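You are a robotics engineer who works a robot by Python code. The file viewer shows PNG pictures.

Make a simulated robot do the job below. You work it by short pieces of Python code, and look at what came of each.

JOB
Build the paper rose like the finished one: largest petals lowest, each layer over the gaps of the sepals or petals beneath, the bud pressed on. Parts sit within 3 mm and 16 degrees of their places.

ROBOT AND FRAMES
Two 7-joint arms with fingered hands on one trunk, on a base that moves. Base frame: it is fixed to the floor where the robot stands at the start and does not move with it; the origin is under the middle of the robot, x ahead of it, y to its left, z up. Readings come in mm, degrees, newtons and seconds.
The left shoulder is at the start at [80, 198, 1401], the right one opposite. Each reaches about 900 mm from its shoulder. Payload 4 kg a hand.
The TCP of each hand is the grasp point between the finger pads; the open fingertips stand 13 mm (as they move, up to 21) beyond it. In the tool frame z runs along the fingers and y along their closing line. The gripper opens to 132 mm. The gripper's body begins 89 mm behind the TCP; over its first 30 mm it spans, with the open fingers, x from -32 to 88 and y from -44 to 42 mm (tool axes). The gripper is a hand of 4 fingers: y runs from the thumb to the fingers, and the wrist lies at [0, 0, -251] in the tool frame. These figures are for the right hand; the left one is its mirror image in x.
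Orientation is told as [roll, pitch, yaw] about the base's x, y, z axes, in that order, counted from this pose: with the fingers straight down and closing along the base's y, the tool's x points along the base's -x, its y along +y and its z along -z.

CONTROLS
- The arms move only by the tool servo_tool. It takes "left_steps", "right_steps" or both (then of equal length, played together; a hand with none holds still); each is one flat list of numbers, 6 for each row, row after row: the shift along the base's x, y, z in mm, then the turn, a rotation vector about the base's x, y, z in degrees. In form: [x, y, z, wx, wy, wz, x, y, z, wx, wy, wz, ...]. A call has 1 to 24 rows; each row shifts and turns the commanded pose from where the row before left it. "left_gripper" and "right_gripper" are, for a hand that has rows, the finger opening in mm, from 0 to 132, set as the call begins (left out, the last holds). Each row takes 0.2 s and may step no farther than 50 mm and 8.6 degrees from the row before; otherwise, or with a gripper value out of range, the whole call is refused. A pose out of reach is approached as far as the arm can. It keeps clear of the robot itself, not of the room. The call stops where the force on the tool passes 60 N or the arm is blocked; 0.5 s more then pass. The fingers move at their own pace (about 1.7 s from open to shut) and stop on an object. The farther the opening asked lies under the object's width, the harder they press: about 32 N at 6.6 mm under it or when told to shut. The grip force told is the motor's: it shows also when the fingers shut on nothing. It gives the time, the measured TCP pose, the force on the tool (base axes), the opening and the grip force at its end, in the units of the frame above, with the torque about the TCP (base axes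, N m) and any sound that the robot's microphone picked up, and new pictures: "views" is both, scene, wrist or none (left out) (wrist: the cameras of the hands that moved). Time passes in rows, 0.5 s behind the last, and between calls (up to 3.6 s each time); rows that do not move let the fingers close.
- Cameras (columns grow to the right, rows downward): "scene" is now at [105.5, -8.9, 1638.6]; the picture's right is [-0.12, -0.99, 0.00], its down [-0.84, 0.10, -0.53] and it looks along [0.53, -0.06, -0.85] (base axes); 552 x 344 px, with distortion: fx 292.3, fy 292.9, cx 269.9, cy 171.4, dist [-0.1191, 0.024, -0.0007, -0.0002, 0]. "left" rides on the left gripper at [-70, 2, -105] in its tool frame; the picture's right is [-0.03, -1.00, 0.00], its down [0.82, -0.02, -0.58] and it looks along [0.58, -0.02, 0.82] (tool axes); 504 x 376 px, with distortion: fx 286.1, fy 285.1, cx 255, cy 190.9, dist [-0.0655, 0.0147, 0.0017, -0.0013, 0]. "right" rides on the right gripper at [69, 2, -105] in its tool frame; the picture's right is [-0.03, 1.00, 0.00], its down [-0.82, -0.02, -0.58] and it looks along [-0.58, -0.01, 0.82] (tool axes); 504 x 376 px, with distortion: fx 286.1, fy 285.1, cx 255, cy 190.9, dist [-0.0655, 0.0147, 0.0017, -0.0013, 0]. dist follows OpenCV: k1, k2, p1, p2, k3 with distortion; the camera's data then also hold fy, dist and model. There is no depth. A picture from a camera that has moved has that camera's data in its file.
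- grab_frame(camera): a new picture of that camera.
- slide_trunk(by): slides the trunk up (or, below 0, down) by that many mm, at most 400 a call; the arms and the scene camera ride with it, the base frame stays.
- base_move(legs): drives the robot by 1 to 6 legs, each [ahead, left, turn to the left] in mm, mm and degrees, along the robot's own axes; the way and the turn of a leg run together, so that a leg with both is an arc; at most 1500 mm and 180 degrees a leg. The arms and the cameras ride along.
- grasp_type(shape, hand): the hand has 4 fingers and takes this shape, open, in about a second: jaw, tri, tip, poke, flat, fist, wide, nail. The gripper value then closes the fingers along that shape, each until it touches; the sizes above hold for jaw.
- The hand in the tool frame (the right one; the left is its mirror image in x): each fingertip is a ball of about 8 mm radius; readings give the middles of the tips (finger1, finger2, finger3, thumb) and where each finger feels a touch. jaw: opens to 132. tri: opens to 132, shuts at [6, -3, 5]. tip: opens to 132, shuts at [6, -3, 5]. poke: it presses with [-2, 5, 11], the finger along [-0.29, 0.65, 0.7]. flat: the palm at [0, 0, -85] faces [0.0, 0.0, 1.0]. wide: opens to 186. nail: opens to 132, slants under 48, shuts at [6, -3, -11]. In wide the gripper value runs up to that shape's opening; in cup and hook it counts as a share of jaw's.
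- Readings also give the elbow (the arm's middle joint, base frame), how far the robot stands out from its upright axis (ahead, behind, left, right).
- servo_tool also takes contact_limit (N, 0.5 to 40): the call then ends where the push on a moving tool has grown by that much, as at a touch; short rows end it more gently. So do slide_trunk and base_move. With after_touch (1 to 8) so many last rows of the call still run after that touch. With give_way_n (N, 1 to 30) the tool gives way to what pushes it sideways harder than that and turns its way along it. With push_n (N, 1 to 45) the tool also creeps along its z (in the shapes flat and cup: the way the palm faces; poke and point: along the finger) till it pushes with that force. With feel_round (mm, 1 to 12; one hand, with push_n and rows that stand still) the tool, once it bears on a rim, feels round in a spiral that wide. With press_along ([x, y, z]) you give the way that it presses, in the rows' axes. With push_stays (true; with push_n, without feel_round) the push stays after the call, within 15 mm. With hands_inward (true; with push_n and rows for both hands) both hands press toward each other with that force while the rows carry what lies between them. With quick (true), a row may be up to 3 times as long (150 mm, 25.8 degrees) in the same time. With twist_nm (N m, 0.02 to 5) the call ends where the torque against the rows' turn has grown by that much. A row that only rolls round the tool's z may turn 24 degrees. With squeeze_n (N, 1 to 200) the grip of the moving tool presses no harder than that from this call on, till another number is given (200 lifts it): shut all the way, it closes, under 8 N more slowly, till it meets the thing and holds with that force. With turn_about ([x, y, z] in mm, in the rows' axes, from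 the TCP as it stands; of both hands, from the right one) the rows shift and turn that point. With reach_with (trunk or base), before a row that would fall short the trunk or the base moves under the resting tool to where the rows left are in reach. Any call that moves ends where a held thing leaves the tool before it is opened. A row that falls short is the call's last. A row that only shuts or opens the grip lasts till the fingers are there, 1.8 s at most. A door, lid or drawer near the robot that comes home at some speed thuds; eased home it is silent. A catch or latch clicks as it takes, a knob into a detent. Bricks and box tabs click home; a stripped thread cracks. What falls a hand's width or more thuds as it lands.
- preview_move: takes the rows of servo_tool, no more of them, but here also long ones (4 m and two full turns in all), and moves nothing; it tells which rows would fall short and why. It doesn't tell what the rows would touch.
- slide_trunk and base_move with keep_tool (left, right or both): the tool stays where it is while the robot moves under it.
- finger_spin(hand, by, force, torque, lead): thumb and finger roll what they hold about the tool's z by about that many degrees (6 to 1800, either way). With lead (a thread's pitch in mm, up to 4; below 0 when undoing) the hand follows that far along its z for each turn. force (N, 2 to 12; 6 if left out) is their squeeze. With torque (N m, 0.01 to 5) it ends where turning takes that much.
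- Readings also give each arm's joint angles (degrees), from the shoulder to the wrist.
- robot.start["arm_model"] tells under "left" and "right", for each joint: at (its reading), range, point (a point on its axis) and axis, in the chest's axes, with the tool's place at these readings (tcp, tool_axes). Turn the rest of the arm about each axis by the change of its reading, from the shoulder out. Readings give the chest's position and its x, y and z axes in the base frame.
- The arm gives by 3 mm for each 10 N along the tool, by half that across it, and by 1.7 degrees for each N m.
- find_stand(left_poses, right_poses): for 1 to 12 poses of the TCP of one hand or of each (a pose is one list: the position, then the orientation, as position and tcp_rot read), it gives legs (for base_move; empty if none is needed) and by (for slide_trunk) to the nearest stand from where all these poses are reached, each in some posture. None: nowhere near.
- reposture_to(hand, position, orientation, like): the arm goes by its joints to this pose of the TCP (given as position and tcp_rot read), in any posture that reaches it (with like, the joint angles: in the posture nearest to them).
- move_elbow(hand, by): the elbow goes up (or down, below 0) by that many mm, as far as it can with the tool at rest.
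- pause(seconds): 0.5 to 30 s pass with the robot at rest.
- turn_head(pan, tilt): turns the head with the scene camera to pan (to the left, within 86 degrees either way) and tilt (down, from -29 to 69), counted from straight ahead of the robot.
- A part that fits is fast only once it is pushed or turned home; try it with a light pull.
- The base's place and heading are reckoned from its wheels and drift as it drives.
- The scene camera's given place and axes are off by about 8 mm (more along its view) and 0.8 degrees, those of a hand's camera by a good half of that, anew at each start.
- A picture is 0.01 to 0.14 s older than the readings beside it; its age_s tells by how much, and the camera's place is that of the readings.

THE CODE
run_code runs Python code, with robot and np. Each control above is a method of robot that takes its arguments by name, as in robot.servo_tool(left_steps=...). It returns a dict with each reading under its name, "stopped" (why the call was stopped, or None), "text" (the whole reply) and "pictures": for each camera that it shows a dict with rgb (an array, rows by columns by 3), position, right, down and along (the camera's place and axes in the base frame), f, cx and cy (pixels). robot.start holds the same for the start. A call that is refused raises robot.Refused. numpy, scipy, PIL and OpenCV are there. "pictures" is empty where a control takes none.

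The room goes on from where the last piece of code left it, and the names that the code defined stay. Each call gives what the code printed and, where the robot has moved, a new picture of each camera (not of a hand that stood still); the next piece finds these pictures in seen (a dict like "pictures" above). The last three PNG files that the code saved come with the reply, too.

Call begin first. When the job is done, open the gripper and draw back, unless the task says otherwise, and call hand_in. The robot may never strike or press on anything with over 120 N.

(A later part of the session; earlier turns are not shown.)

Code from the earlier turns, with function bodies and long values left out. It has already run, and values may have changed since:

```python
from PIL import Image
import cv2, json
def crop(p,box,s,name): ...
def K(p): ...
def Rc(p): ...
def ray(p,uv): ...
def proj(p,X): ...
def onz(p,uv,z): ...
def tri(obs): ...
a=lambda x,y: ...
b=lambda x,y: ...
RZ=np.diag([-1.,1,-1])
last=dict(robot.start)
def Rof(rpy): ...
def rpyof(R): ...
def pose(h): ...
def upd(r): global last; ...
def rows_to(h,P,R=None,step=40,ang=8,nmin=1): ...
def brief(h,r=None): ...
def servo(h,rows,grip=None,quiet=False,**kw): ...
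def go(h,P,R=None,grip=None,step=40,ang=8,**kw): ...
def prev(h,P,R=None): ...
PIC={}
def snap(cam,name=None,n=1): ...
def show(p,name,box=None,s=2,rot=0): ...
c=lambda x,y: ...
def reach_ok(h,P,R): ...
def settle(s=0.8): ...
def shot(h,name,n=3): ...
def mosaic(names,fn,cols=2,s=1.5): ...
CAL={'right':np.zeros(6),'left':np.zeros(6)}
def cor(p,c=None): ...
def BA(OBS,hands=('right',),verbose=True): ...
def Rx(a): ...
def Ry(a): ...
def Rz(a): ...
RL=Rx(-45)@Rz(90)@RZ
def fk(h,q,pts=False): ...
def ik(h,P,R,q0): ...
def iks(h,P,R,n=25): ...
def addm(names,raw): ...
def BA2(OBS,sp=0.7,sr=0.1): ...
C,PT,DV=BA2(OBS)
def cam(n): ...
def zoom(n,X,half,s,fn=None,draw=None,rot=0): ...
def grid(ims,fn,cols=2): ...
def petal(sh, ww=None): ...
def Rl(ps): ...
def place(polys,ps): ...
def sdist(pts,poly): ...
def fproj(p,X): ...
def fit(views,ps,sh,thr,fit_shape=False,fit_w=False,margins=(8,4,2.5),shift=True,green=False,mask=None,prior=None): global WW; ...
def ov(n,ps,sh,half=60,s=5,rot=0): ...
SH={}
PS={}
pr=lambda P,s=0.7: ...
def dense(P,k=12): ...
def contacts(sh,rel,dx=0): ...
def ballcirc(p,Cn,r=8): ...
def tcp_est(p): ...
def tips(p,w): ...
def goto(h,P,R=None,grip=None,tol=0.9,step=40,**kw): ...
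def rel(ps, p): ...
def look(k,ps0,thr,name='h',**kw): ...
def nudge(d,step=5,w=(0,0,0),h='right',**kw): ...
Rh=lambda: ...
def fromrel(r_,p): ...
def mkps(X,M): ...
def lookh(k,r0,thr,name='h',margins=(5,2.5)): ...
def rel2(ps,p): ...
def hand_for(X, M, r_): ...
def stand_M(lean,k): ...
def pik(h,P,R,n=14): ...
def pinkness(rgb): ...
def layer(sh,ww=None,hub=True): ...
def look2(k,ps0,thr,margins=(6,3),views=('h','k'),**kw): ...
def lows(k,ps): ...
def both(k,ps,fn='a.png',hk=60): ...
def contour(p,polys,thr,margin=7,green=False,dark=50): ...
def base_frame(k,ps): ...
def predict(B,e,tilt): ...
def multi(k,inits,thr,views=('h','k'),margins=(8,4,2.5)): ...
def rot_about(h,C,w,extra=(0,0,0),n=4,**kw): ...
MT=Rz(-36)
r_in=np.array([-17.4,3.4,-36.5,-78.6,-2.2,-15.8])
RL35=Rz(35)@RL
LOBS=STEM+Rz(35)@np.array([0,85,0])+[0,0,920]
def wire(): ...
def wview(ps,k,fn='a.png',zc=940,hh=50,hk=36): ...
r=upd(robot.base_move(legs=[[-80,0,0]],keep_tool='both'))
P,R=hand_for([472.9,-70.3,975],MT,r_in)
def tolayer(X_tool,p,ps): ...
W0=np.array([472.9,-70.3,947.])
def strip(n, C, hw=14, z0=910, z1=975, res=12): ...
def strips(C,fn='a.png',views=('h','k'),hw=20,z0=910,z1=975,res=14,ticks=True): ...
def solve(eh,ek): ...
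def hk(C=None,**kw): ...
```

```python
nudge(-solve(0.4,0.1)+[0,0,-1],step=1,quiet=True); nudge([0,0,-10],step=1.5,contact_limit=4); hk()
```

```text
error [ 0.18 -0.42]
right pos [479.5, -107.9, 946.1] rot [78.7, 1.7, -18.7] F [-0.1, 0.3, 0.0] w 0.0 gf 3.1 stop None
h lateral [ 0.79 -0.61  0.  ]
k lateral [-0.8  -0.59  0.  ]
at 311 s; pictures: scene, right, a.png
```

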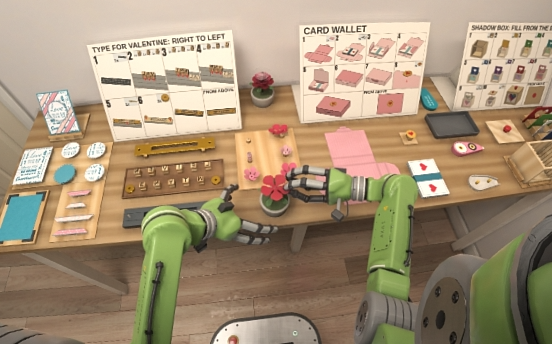

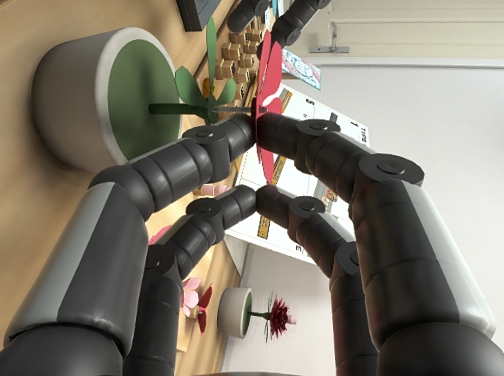

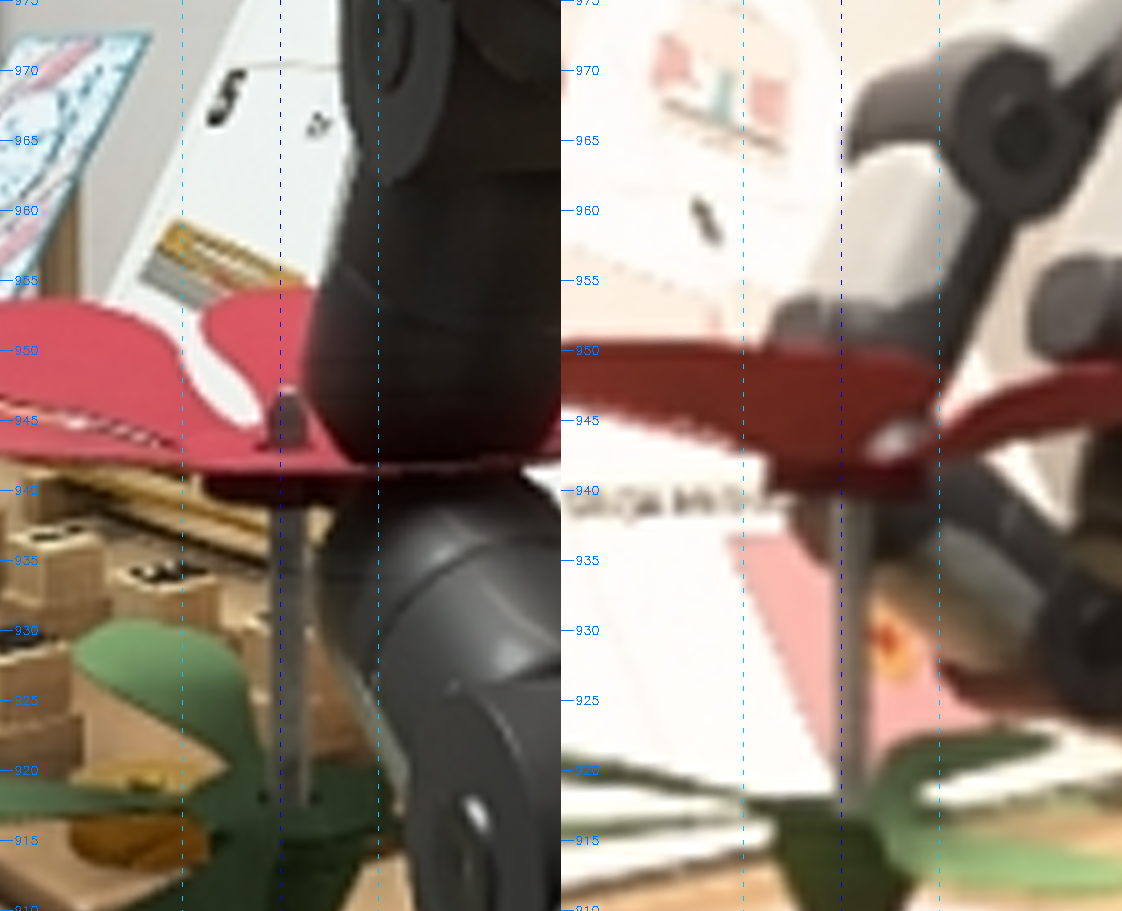

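```python
nudge([0,0,-14],step=2,contact_limit=3); hk(hw=45,z0=885,z1=965,res=9); print(last.get('right_touch'))
ps,_=fit(['h','k'],[472.9,-70.3,929,0,0,-36],SH['big'],22,margins=(5,2.5),shift=False)
```

```text
right pos [479.4, -108.0, 931.5] rot [78.7, 1.7, -18.7] F [0.2, 0.5, 0.1] w 0.0 gf 3.0 stop None
h lateral [ 0.79 -0.61  0.  ]
k lateral [-0.8  -0.59  0.  ]
[[19.5, 1.2, 4.7], None, None, [19.4, 1.4, 5.8]]
pose [475.9 -67.7 928.7   0.8  -0.6 -38.2] shape [38.   6.3 14.7  0.3  1.1] n [300, 50] med 0.43
at 314 s; pictures: scene, right, a.png
```

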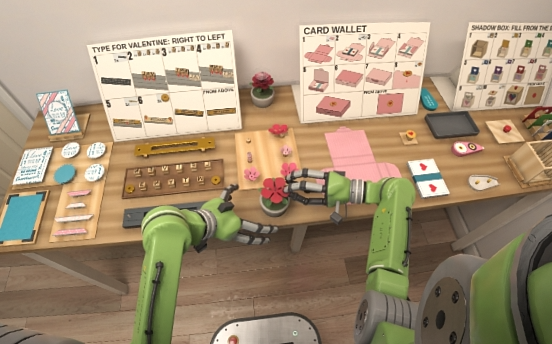

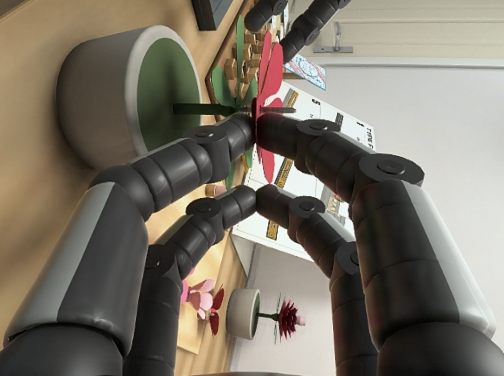

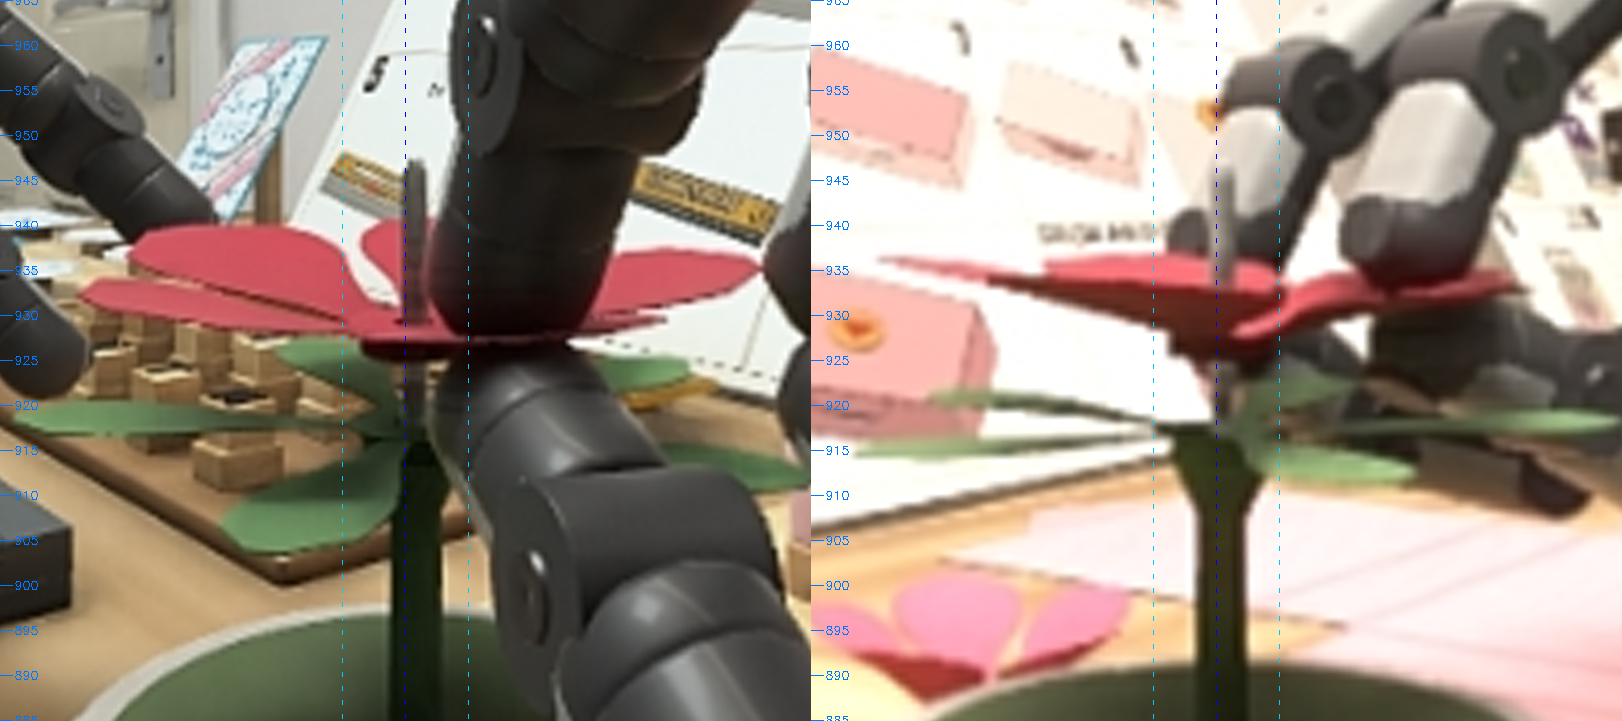

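```python
servo('right',[[0]*6]*2,9)
out=Rz(252)@[1,0,0]
nudge(out*24+[0,0,1],step=2,contact_limit=4)
hk(hw=45,z0=885,z1=965,res=9)
```

```text
right pos [479.3, -108.1, 931.5] rot [78.7, 1.7, -18.7] F [-0.1, 0.3, -0.1] w 7.2 gf 0.0 stop None
right pos [470.3, -130.6, 933.0] rot [78.7, 1.7, -18.7] F [0.0, -0.6, -0.4] w 7.2 gf 0.0 stop None
h lateral [ 0.81 -0.58  0.  ]
k lateral [-0.8  -0.59  0.  ]
at 320 s; pictures: scene, right, a.png
```

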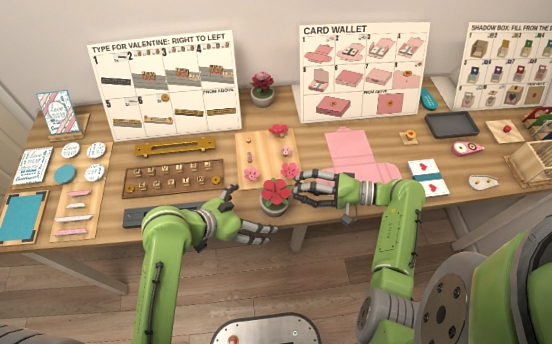

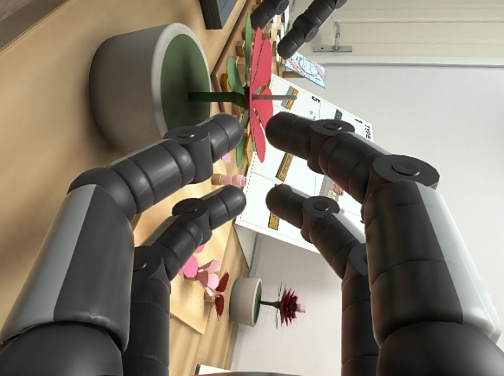

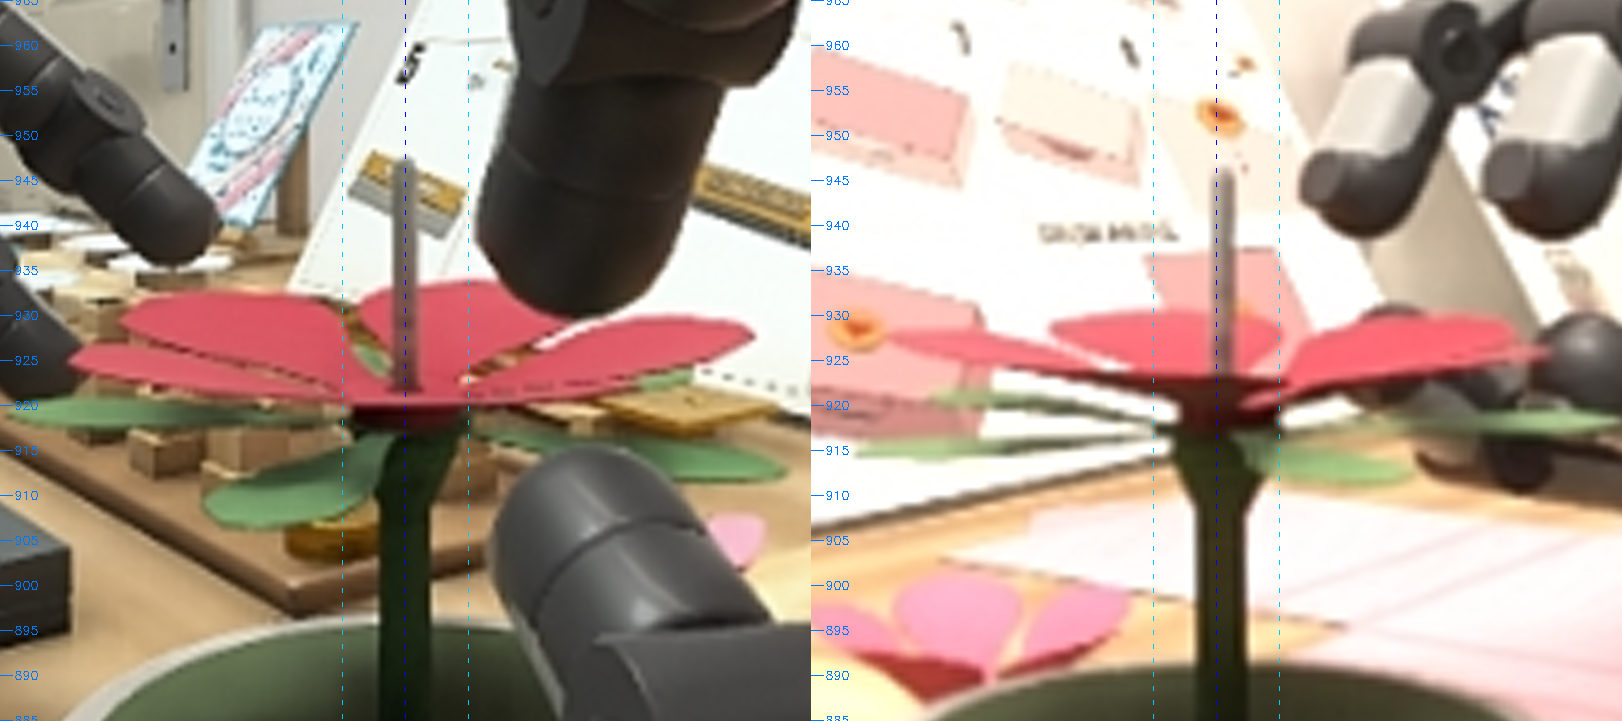

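```python
nudge(out*20+[0,0,5],step=6); nudge([10,0,60],step=15)
TOP=([505,-70,1000],[0,0,0])
if reach_ok('right',*TOP): go('right',*TOP,grip=60,step=20,ang=6)
p=shot('right','top1',3)
ps,_=fit(['top1'],[472.9,-70.3,921.5,0,0,-36],SH['big'],22,margins=(8,4,2.5),shift=False)
grid([ov('top1',ps,SH['big'],90,5)],'a.png',1)
print(last['right_joint angles'])
for k in ['fallen','pink','lpink','small']:
    P=petal(SH[k])[:9].copy(); Rt,H,W,cc,bow=SH[k]; mid=petal([Rt,H,W,0,bow])[:9]
    print(k,[(round(a_[0],1),round(a_[2],1),round(float(np.degrees(np.arctan2(b_[2]-a_[2],b_[0]-a_[0]))))) for a_,b_ in zip(mid[3:-1].tolist(),mid[4:].tolist())])
```

```text
right pos [465.0, -150.5, 936.7] rot [78.7, 1.7, -18.8] F [1.8, -1.0, 0.4] w 7.2 gf 0.0 stop None
right pos [474.9, -151.4, 997.7] rot [78.6, 1.7, -18.7] F [0.5, 0.0, 0.7] w 7.2 gf 0.2 stop None
right pos [506.5, -70.9, 999.7] rot [0.1, 0.1, 0.0] F [-0.1, -0.2, -0.8] w 59.6 gf 0.0 stop None
pose [473.3 -71.7 919.7  -0.6   0.4 -37.2] shape [38.   6.3 14.7  0.3  1.1] n [362] med 0.23
[-17.4, -12.2, 82.2, 46.2, 68.0, -157.1, -4.5]
fallen [(17.6, 6.0, 24), (21.7, 7.8, 21), (25.0, 9.1, 19), (27.9, 10.1, 16), (31.1, 11.1, 14)]
pink [(15.1, 7.3, 34), (18.5, 9.5, 30), (21.3, 11.1, 26), (23.7, 12.3, 23), (26.5, 13.5, 21)]
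lpink [(13.2, 7.0, 43), (15.8, 9.4, 41), (17.9, 11.3, 39), (19.8, 12.8, 37), (21.9, 14.4, 36)]
small [(10.6, 6.3, 50), (12.5, 8.5, 46), (14.1, 10.2, 44), (15.5, 11.5, 41), (17.1, 12.9, 39)]
at 327 s; pictures: scene, right, a.png
```

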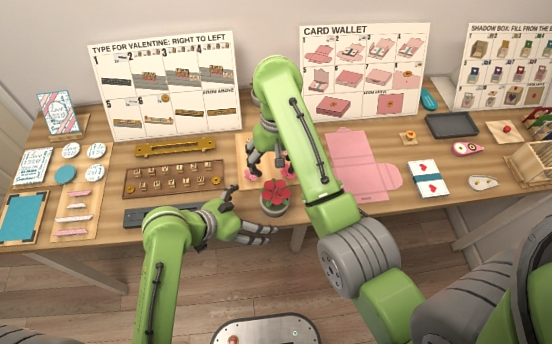

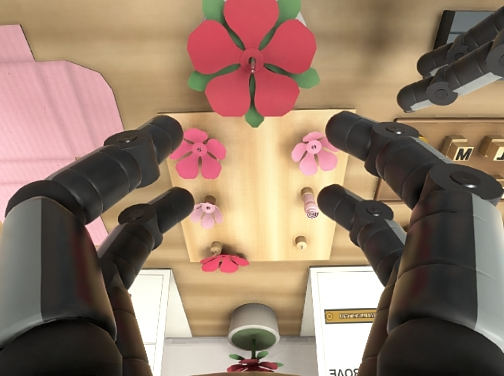

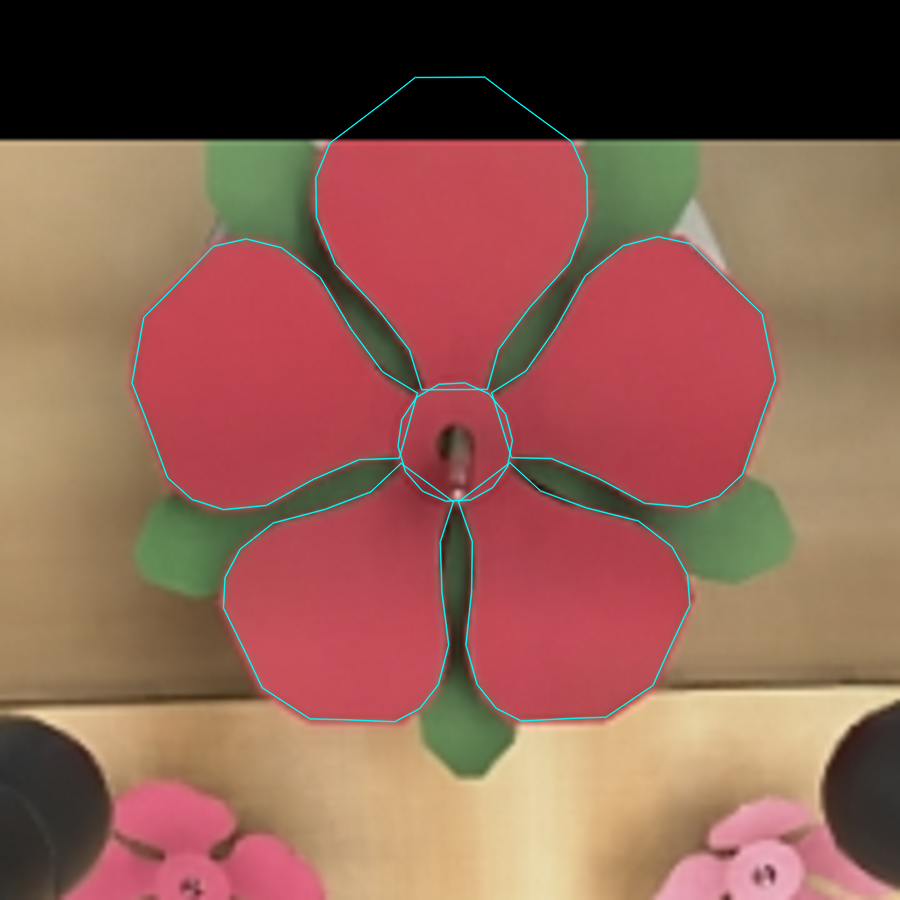

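```python
def finger_pts(w):
    ws=[0,20,45,70]; I=lambda v:np.interp(w,ws,v)
    return [(w/2+8,5,8),(I([28,36.5,47.4,57]),I([-9,-12,-15,-17]),9.8),(I([44,50,56.8,62]),I([-44,-48,-53,-55]),10.8),(26,-95,11)]
def spheres(P,R,w):
    out=[];J=finger_pts(w)
    for fx,nm in ((18,'B'),(-18,'A')):
        for sg,nn in ((1,'top'),(-1,'und')):
            for i in range(3):
                for t in np.linspace(0,1,7):
                    y,z,r=np.array(J[i])*(1-t)+np.array(J[i+1])*t; out.append((nm+nn+str(i),P+R@np.array([fx,sg*y,z]),r))
            out.append((nm+nn+'n',P+R@np.array([fx,sg*(w/2+8+2),12]),3.2))
    out.append(('cam',P+R@np.array([69,2,-105]),22))
    return out
def cloud(k,ps):
    P=petal(SH[k]); pts=[P[i]*(1-t)+P[17-i]*t for i in range(9) for t in np.linspace(0,1,9)]
    pts=np.array(pts); pts=np.vstack([pts,0.5*(pts[:-9]+pts[9:])])
    return np.concatenate([pts@Rz(72*i).T for i in range(5)])@Rl(ps).T+ps[:3]
def pegcloud(x,y,top=856,pin=861):
    return np.array([[x+7*np.cos(a_),y+7*np.sin(a_),z] for a_ in np.linspace(0,6.28,20) for z in np.linspace(844,top,6)]+[[x,y,pin]])
def clear(P,R,w,obs,n=4):
    sp=spheres(P,R,w); res={}
    for nm,c_,r in sp:
        zt=844 if (528<c_[0]<746 and -170<c_[1]<28) else 840
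        res[(nm,'floor')]=min(res.get((nm,'floor'),99),c_[2]-r-zt)
        for k,Cl in obs.items(): res[(nm,k)]=min(res.get((nm,k),99),np.linalg.norm(Cl-c_,axis=1).min()-r)
    return [(k,round(float(v),1)) for k,v in sorted(res.items(),key=lambda t:t[1])[:n]]
def midline(k,r):
    Rt,H,W,cc,bow=SH[k]; m=petal([Rt,H,W,0,bow])[:9]; f=lambda x:np.interp(x,m[:,0],m[:,2]); return f(r),np.degrees(np.arctan2(f(r+2)-f(r-2),4))
def pinch_pose(k,ps,i,r,dE=0,under=0,t=0,pair=18,side=0):
    z,sl=midline(k,r); M=Rl(ps)@Rz(72*i); X=ps[:3]+M@np.array([r,t,z])
    R=M@Rz(90)@Rx(90-sl-dE)@Rz(side)@RZ
    return X-R@np.array([pair,-under,5]),R
PEG2=np.array([705.7,-126.3]); 
grid([zoom('f0',[706,-126,856],30,8,draw=[(pegcloud(*PEG2)[5:-1:6],(0,255,255))]),zoom('c4',[706,-126,856],30,8,draw=[(pegcloud(*PEG2)[5:-1:6],(0,255,255))]),zoom('l5',[706,-126,856],30,8,draw=[(pegcloud(*PEG2)[5:-1:6],(0,255,255))],rot=180)],'a.png',3)
OB={'peg2':pegcloud(*PEG2),'small':cloud('small',PS['small']),'pink':cloud('pink',PS['pink']),'lpink':cloud('lpink',PS['lpink']),'bud':pegcloud(626.7,-15.5,884,884),'peg1':pegcloud(701.5,-17),'self':cloud('fallen',PS['fallen'])}
for i,pair in ((3,18),(2,-18),(2,18)):
  for r,t,dE,side in ((25,0,0,0),(26,0,5,0),(26,3,5,0),(26,3,5,8),(26,3,5,-8)):
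    P,R=pinch_pose('fallen',PS['fallen'],i,r,dE,under=2,t=t,pair=pair,side=side); print(i,pair,r,t,dE,side,P.round(0),rpyof(R).round(0),clear(P,R,10,OB))
```

```text
3 18 25 0 0 0 [ 725. -150.  865.] [ 53.  12. -42.] [(('Aund0', 'floor'), -7.2), (('Aund1', 'floor'), -7.2), (('Aundn', 'floor'), -4.2), (('Bund0', 'floor'), -3.9)]
3 18 26 0 5 0 [ 725. -151.  866.] [ 49.  12. -42.] [(('Aund0', 'floor'), -4.3), (('Aund1', 'floor'), -4.3), (('Aundn', 'floor'), -3.4), (('Bund0', 'floor'), -1.1)]
3 18 26 3 5 0 [ 727. -153.  866.] [ 49.  12. -42.] [(('Aund0', 'floor'), -4.9), (('Aund1', 'floor'), -4.9), (('Aundn', 'floor'), -4.0), (('Bund0', 'floor'), -1.7)]
3 18 26 3 5 8 [ 728. -151.  868.] [ 50.   6. -37.] [(('Bund0', 'floor'), -2.3), (('Bund1', 'floor'), -2.3), (('Aund0', 'floor'), -1.8), (('Aund1', 'floor'), -1.8)]
3 18 26 3 5 -8 [ 726. -154.  864.] [ 48.  18. -48.] [(('Aund0', 'floor'), -7.5), (('Aund1', 'floor'), -7.5), (('Aundn', 'floor'), -7.2), (('Bund0', 'floor'), -0.6)]
2 -18 25 0 0 0 [711. -89. 865.] [  53.  -12. -111.] [(('Bund0', 'floor'), -11.4), (('Bund1', 'floor'), -11.4), (('Bundn', 'floor'), -4.4), (('Aund0', 'floor'), -4.1)]
2 -18 26 0 5 0 [710. -88. 866.] [  49.  -12. -111.] [(('Bund0', 'floor'), -8.5), (('Bund1', 'floor'), -8.5), (('Bundn', 'floor'), -3.6), (('Aund0', 'floor'), -1.2)]
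2 -18 26 3 5 0 [709. -91. 867.] [  49.  -12. -111.] [(('Bund0', 'floor'), -7.9), (('Bund1', 'floor'), -7.9), (('Bundn', 'floor'), -3.0), (('Aund0', 'floor'), -0.6)]
2 -18 26 3 5 8 [708. -91. 865.] [  48.  -18. -106.] [(('Bund0', 'floor'), -10.5), (('Bund1', 'floor'), -10.5), (('Bundn', 'floor'), -6.1), (('Aund0', 'floor'), 0.5)]
2 -18 26 3 5 -8 [711. -92. 869.] [  50.   -6. -116.] [(('Bund0', 'floor'), -4.8), (('Bund1', 'floor'), -4.8), (('Aund0', 'floor'), -1.2), (('Aund1', 'floor'), -1.2)]
2 18 25 0 0 0 [ 698. -122.  873.] [  53.  -12. -111.] [(('Aund1', 'small'), -9.8), (('Aund2', 'small'), -9.8), (('Bund0', 'floor'), -4.1), (('Bund1', 'floor'), -4.1)]
2 18 26 0 5 0 [ 698. -121.  873.] [  49.  -12. -111.] [(('Aund1', 'small'), -10.0), (('Aund2', 'small'), -7.1), (('Bund0', 'floor'), -1.2), (('Bund1', 'floor'), -1.2)]
2 18 26 3 5 0 [ 697. -124.  874.] [  49.  -12. -111.] [(('Aund1', 'small'), -9.1), (('Aund2', 'small'), -6.1), (('Bund0', 'floor'), -0.6), (('Bund1', 'floor'), -0.6)]
2 18 26 3 5 8 [ 698. -124.  876.] [  48.  -18. -106.] [(('Aund1', 'small'), -7.6), (('Bund0', 'floor'), 0.5), (('Bund1', 'floor'), 0.5), (('Aund2', 'small'), 1.1)]
2 18 26 3 5 -8 [ 695. -124.  872.] [  50.   -6. -116.] [(('Aund1', 'small'), -10.0), (('Aund2', 'small'), -8.8), (('Bund0', 'floor'), -1.2), (('Bund1', 'floor'), -1.2)]
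at 327 s; pictures: a.png
```

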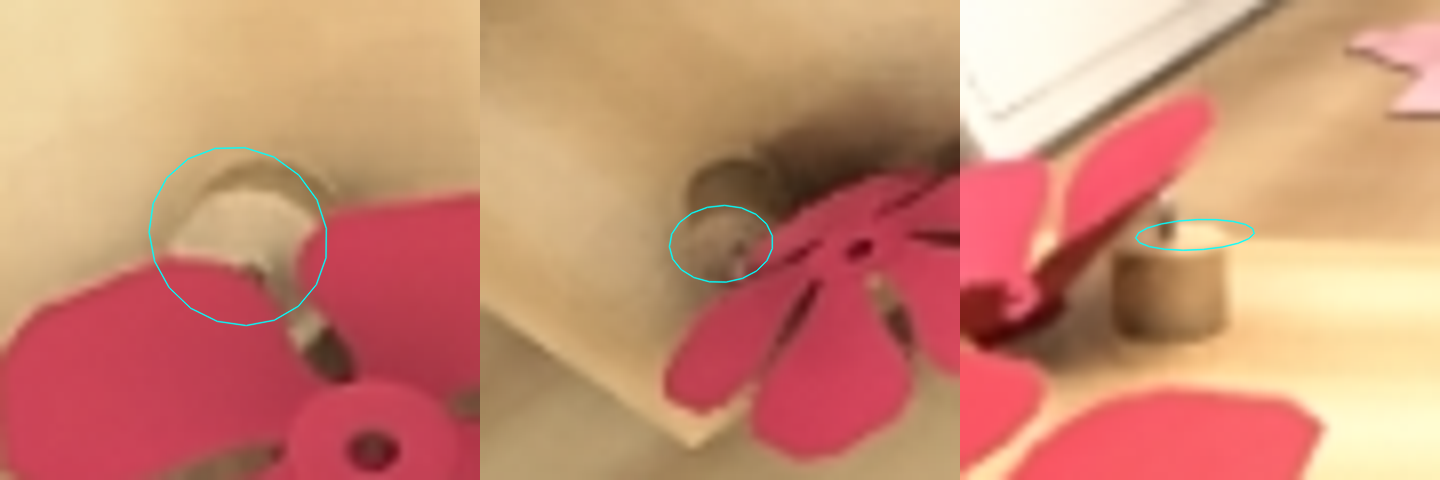

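```python
PEG2=np.array([709,-126.]); OB['peg2']=pegcloud(*PEG2,855,861)
import itertools
res=[]
for i,pair in ((3,18),(2,-18)):
  for r,t,dE,side,w,un in itertools.product((26,28),(0,2) if i==3 else (0,),(8,13,18),(6,12,17) if i==3 else (-6,-12,-17),(10,),(1.5,2.5)):
    P,R=pinch_pose('fallen',PS['fallen'],i,r,dE,under=un,t=t,pair=pair,side=side); c_=clear(P,R,w,OB,5); res.append((c_[0][1],i,r,t,dE,side,w,un,rpyof(R).round(0).tolist(),c_))
res.sort(key=lambda t:-t[0])
for x in res[:12]: print(x)
for x in [x for x in res if x[4]<=13][:6]: print(x)
```

```text
(2.7, 3, 28, 0, 18, 12, 10, 1.5, [39.0, 4.0, -33.0], [(('Aundn', 'floor'), 2.7), (('Bund0', 'self'), 2.7), (('Aund0', 'floor'), 4.2), (('Bund0', 'peg2'), 4.8), (('Btop0', 'self'), 5.0)])
(2.6, 3, 26, 0, 18, 17, 10, 1.5, [38.0, 1.0, -29.0], [(('Bund0', 'self'), 2.6), (('Aundn', 'floor'), 3.3), (('Bund0', 'peg2'), 3.7), (('Bundn', 'floor'), 4.2), (('Btop0', 'self'), 4.7)])
(2.6, 3, 26, 2, 18, 17, 10, 1.5, [38.0, 1.0, -29.0], [(('Bund0', 'self'), 2.6), (('Aundn', 'floor'), 2.9), (('Bundn', 'floor'), 3.8), (('Bund0', 'floor'), 4.5), (('Bund1', 'floor'), 4.5)])
(2.6, 2, 26, 0, 18, -17, 10, 1.5, [38.0, -2.0, -125.0], [(('Aund0', 'self'), 2.6), (('Bundn', 'floor'), 3.1), (('Bund0', 'floor'), 3.8), (('Bund1', 'floor'), 3.8), (('Aundn', 'floor'), 4.1)])
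(2.5, 3, 28, 0, 18, 17, 10, 1.5, [39.0, 1.0, -29.0], [(('Bund0', 'self'), 2.5), (('Aundn', 'floor'), 4.6), (('Btop0', 'self'), 4.8), (('Bund0', 'floor'), 5.1), (('Bund1', 'floor'), 5.1)])
(2.5, 3, 28, 2, 18, 17, 10, 1.5, [39.0, 1.0, -29.0], [(('Bund0', 'self'), 2.5), (('Aundn', 'floor'), 4.2), (('Bund0', 'floor'), 4.7), (('Bund1', 'floor'), 4.7), (('Btop0', 'self'), 4.8)])
(2.5, 2, 28, 0, 18, -17, 10, 1.5, [40.0, -1.0, -124.0], [(('Aund0', 'self'), 2.5), (('Bund0', 'floor'), 4.2), (('Bund1', 'floor'), 4.2), (('Bundn', 'floor'), 4.4), (('Atop0', 'self'), 4.8)])
(2.4, 3, 28, 0, 13, 12, 10, 1.5, [44.0, 3.0, -34.0], [(('Bund0', 'floor'), 2.4), (('Bund1', 'floor'), 2.4), (('Aundn', 'floor'), 2.7), (('Bund0', 'self'), 3.1), (('Aund0', 'floor'), 3.6)])
(2.3, 3, 28, 0, 13, 17, 10, 1.5, [44.0, -0.0, -30.0], [(('Bund0', 'floor'), 2.3), (('Bund1', 'floor'), 2.3), (('Bund0', 'self'), 2.8), (('Bund0', 'peg2'), 4.4), (('Bundn', 'floor'), 4.7)])
(2.3, 3, 28, 2, 18, 12, 10, 1.5, [39.0, 4.0, -33.0], [(('Aundn', 'floor'), 2.3), (('Bund0', 'self'), 2.7), (('Aund0', 'floor'), 3.8), (('Bund0', 'floor'), 4.8), (('Bund1', 'floor'), 4.8)])
(2.3, 2, 28, 0, 18, -12, 10, 1.5, [39.0, -4.0, -120.0], [(('Bund0', 'floor'), 2.3), (('Bund1', 'floor'), 2.3), (('Bundn', 'floor'), 2.5), (('Aund0', 'self'), 2.7), (('Aund0', 'floor'), 5.0)])
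(2.1, 3, 26, 0, 13, 12, 10, 2.5, [42.0, 4.0, -33.0], [(('Bund0', 'peg2'), 2.1), (('Aundn', 'floor'), 2.1), (('Bund0', 'self'), 2.3), (('Aund0', 'floor'), 2.8), (('Bund0', 'floor'), 2.9)])
(2.4, 3, 28, 0, 13, 12, 10, 1.5, [44.0, 3.0, -34.0], [(('Bund0', 'floor'), 2.4), (('Bund1', 'floor'), 2.4), (('Aundn', 'floor'), 2.7), (('Bund0', 'self'), 3.1), (('Aund0', 'floor'), 3.6)])
(2.3, 3, 28, 0, 13, 17, 10, 1.5, [44.0, -0.0, -30.0], [(('Bund0', 'floor'), 2.3), (('Bund1', 'floor'), 2.3), (('Bund0', 'self'), 2.8), (('Bund0', 'peg2'), 4.4), (('Bundn', 'floor'), 4.7)])
(2.1, 3, 26, 0, 13, 12, 10, 2.5, [42.0, 4.0, -33.0], [(('Bund0', 'peg2'), 2.1), (('Aundn', 'floor'), 2.1), (('Bund0', 'self'), 2.3), (('Aund0', 'floor'), 2.8), (('Bund0', 'floor'), 2.9)])
(2.1, 3, 26, 0, 13, 17, 10, 1.5, [42.0, 0.0, -30.0], [(('Bund0', 'floor'), 2.1), (('Bund1', 'floor'), 2.1), (('Bund0', 'peg2'), 3.0), (('Bund0', 'self'), 3.0), (('Aundn', 'floor'), 3.5)])
(2.1, 3, 26, 0, 13, 17, 10, 2.5, [42.0, 0.0, -30.0], [(('Bund0', 'self'), 2.1), (('Bund0', 'peg2'), 2.6), (('Bund0', 'floor'), 2.8), (('Bund1', 'floor'), 2.8), (('Aundn', 'floor'), 4.2)])
(2.1, 3, 26, 2, 13, 17, 10, 2.5, [42.0, 0.0, -30.0], [(('Bund0', 'self'), 2.1), (('Bund0', 'floor'), 2.4), (('Bund1', 'floor'), 2.4), (('Aundn', 'floor'), 3.8), (('Bund0', 'peg2'), 3.9)])
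at 327 s; pictures: none, as the robot has not moved
```

```python
go('left',[430,40,940],RL35,quiet=True)
for n,P,R in [('u0',[640,-120,960],[0,0,0]),('u1',[640,-130,950],[0,0,60])]:
    if reach_ok('right',P,R): go('right',P,R,grip=100,step=30); shot('right',n,2)
NP={}
for k,thr in (('fallen',25),('small',5),('pink',16)):
    NP[k],_=fit(['u0','u1'],PS[k],SH[k],thr,margins=(6,2.5),shift=False); print((NP[k]-PS[k]).round(1))
grid([ov(n,NP[k],SH[k],50,4) for n in ('u0','u1') for k in NP],'a.png',3)
```

```text
right pos [639.7, -119.3, 961.0] rot [0.0, 0.0, 0.0] F [-0.7, 1.7, 0.5] w 97.8 gf 0.0 stop None
right pos [639.7, -127.9, 950.2] rot [0.0, -0.1, 60.2] F [0.2, 0.1, 0.0] w 97.8 gf 0.1 stop None
pose [ 725.4 -117.7  849.6   -4.9   20.5   13.3] shape [33.1 11.6 13.1  0.6  1.5] n [221, 257] med 0.32
[-0.1  0.   0.7 -0.1  0.9  0. ]
pose [ 634.8 -125.8  861.    -0.5    2.8   -4.2] shape [18.2 13.8  7.6  0.2  1.1] n [219, 224] med 0.28
[-0.6 -0.1  1.7 -0.3  2.7 -0.2]
pose [ 563.4 -125.5  859.8   -1.5   -0.2   33.9] shape [28.3 14.2 11.4  0.1  1.7] n [109, 490] med 0.44
[ 0.2  0.3  0.4 -1.3 -0.4 -0.1]
at 335 s; pictures: scene, right, left, a.png
```

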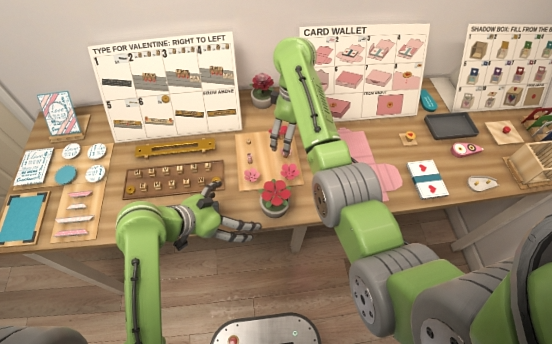

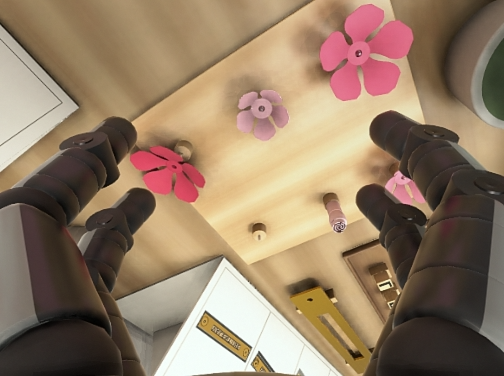

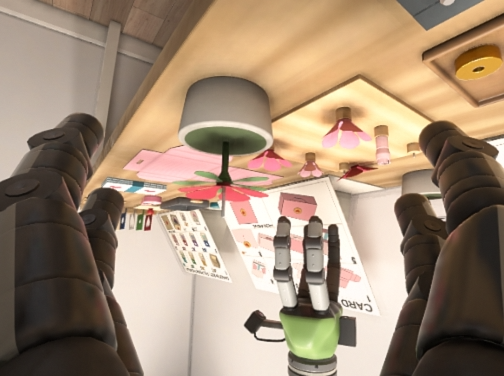

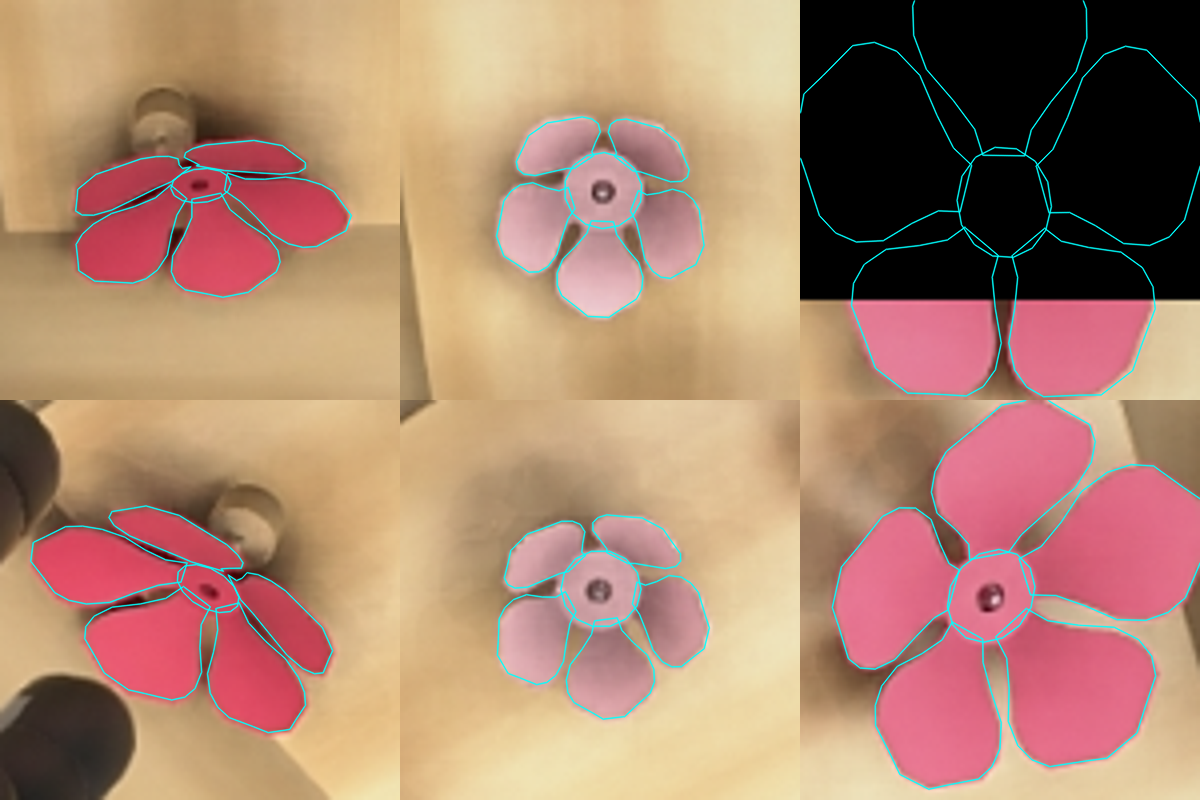

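```python
def petal_dir(k,ps,i,r):
    z,sl=midline(k,r); return Rl(ps)@Rz(72*i)@np.array([np.cos(np.radians(sl)),0,np.sin(np.radians(sl))])
k='fallen'; arg=dict(i=3,r=27,dE=13,under=1.8,side=12)
P,R=pinch_pose(k,PS[k],**arg); dv=petal_dir(k,PS[k],3,27); print(P.round(1),rpyof(R).round(1),dv.round(2))
for s in (25,12,6,0): print(s,clear(P+dv*s,R,11,OB))
P1=P+dv*25
if reach_ok('right',P1+[-10,0,50],R):
    go('right',P1+[-10,0,50],R,grip=11,step=20,ang=6)
    if reach_ok('right',P,R): goto('right',P1,R,step=10)
print(last['right_joint angles'],last['chest position'])
LP=[610,-5,935];LR=Rz(50)@RL
if reach_ok('left',[500,60,960],LR): go('left',[500,60,960],LR,quiet=True)
if reach_ok('left',LP,LR): go('left',LP,LR)
ps,r_=look2(k,PS[k],25,margins=(6,2.5),shift=False); print((ps-PS[k]).round(1)); both(k,ps,hk=45)
```

```text
[ 726.5 -148.9  869.5] [ 43.4   3.4 -33.6] [-0.47 -0.68  0.56]
25 [(('Btop0', 'self'), 13.2), (('Btopn', 'self'), 13.9), (('Bund0', 'self'), 15.8), (('Bundn', 'self'), 17.5)]
12 [(('Bund0', 'self'), 5.7), (('Btop0', 'self'), 6.9), (('Aundn', 'floor'), 8.6), (('Bund0', 'floor'), 9.4)]
6 [(('Bund0', 'self'), 3.2), (('Aundn', 'floor'), 5.3), (('Bund0', 'floor'), 5.5), (('Bund1', 'floor'), 5.5)]
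0 [(('Aundn', 'floor'), 1.9), (('Bund0', 'floor'), 2.1), (('Bund1', 'floor'), 2.1), (('Aund0', 'floor'), 3.0)]
right pos [703.1, -167.7, 933.7] rot [43.4, 3.3, -33.4] F [-0.9, 0.2, 0.9] w 10.3 gf 0.1 stop None
right pos [715.2, -165.8, 883.6] rot [43.4, 3.4, -33.7] F [-0.5, 0.2, -0.1] w 10.3 gf 0.1 stop None
[12.6, 27.5, 29.5, 28.6, 69.1, -88.8, -49.1] [23.2, -0.1, 1337.4]
left pos [609.5, -3.3, 934.3] rot [0.1, 44.8, 140.1] F [-0.1, 0.5, -0.6] w 131.9 gf 0.1 stop None
pose [ 724.4 -117.7  850.    -4.8   21.    13.9] shape [33.1 11.6 13.1  0.6  1.5] n [268, 120] med 0.25
rel [-17.    8.8 -56.2 -58.3  13.6  42.3]
[-1.1 -0.   1.  -0.1  1.3  0.6]
at 346 s; pictures: scene, right, left, a.png
```

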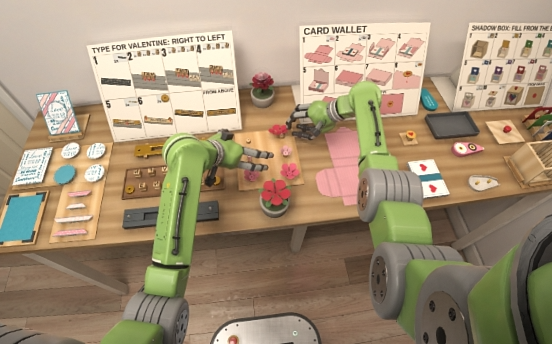

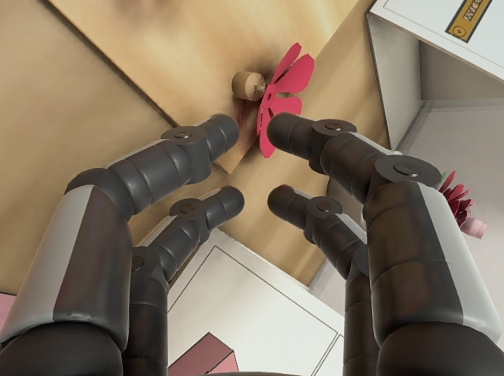

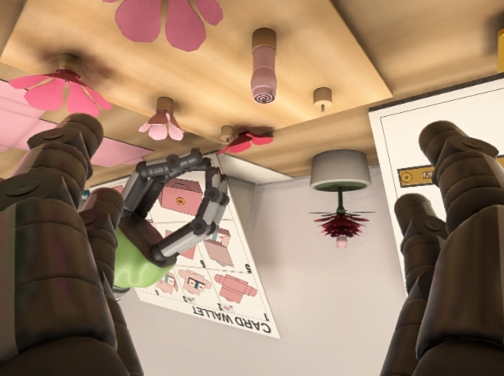

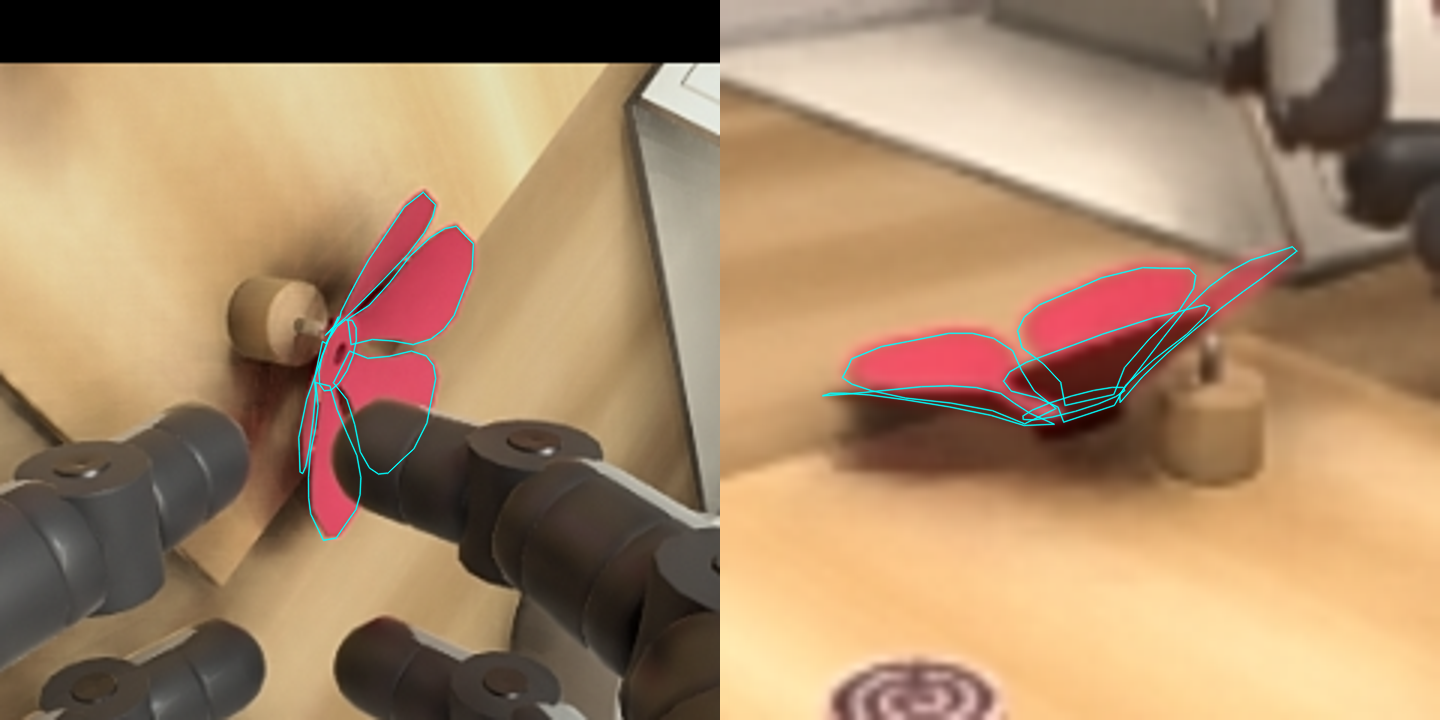

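```python
def approach(k,ps,arg,s):
    P,R=pinch_pose(k,ps,**arg); d=P+petal_dir(k,ps,arg['i'],arg['r'])*s-tcp_est(PIC['h']); print('move',d.round(1)); return d
def tipsinfo(ps): print([tolayer(t,PIC['h'],ps) for t in np.array(last['right_fingertips'])[[0,3]]],last.get('right_touch'))
nudge(approach(k,ps,arg,9),step=3)
ps,r_=look2(k,ps,25,margins=(5,2.5),shift=False); tipsinfo(ps)
nudge(approach(k,ps,arg,0),step=2,contact_limit=3)
ps,r_=look2(k,ps,25,margins=(5,2.5),shift=False); tipsinfo(ps); print((ps-PS[k]).round(1)); both(k,ps,hk=45)
```

```text
move [ 6.9 10.6 -8.1]
right pos [723.6, -154.8, 876.7] rot [43.4, 3.4, -33.7] F [-0.2, 0.1, 0.1] w 10.3 gf 0.1 stop None
pose [ 726.3 -116.2  849.7   -4.7   20.4   13.6] shape [33.1 11.6 13.1  0.6  1.5] n [300, 115] med 0.38
rel [-17.5   5.4 -42.8 -57.9  13.   42.1]
[(3, array([28.6, -2.3, 25.7])), (3, array([41.7,  3.2,  2.9]))] [[19.5, 1.2, 4.7], None, None, [19.4, 1.4, 5.8]]
move [ 4.1  7.1 -5.8]
right pos [726.5, -148.0, 870.7] rot [43.4, 3.4, -33.7] F [-0.2, -0.3, -0.6] w 10.3 gf 0.0 stop None
pose [ 725.7 -116.3  850.3   -4.7   20.3   13.7] shape [33.1 11.6 13.1  0.6  1.5] n [310, 93] med 0.36
rel [-16.8   4.2 -33.  -58.   13.   42.3]
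[(3, array([19.7, -3.1, 21.6])), (3, array([32.7,  2.4, -1.2]))] [[19.5, 1.2, 4.7], None, None, [19.4, 1.4, 5.8]]
[0.2 1.4 1.3 0.1 0.7 0.4]
at 353 s; pictures: scene, right, a.png
```

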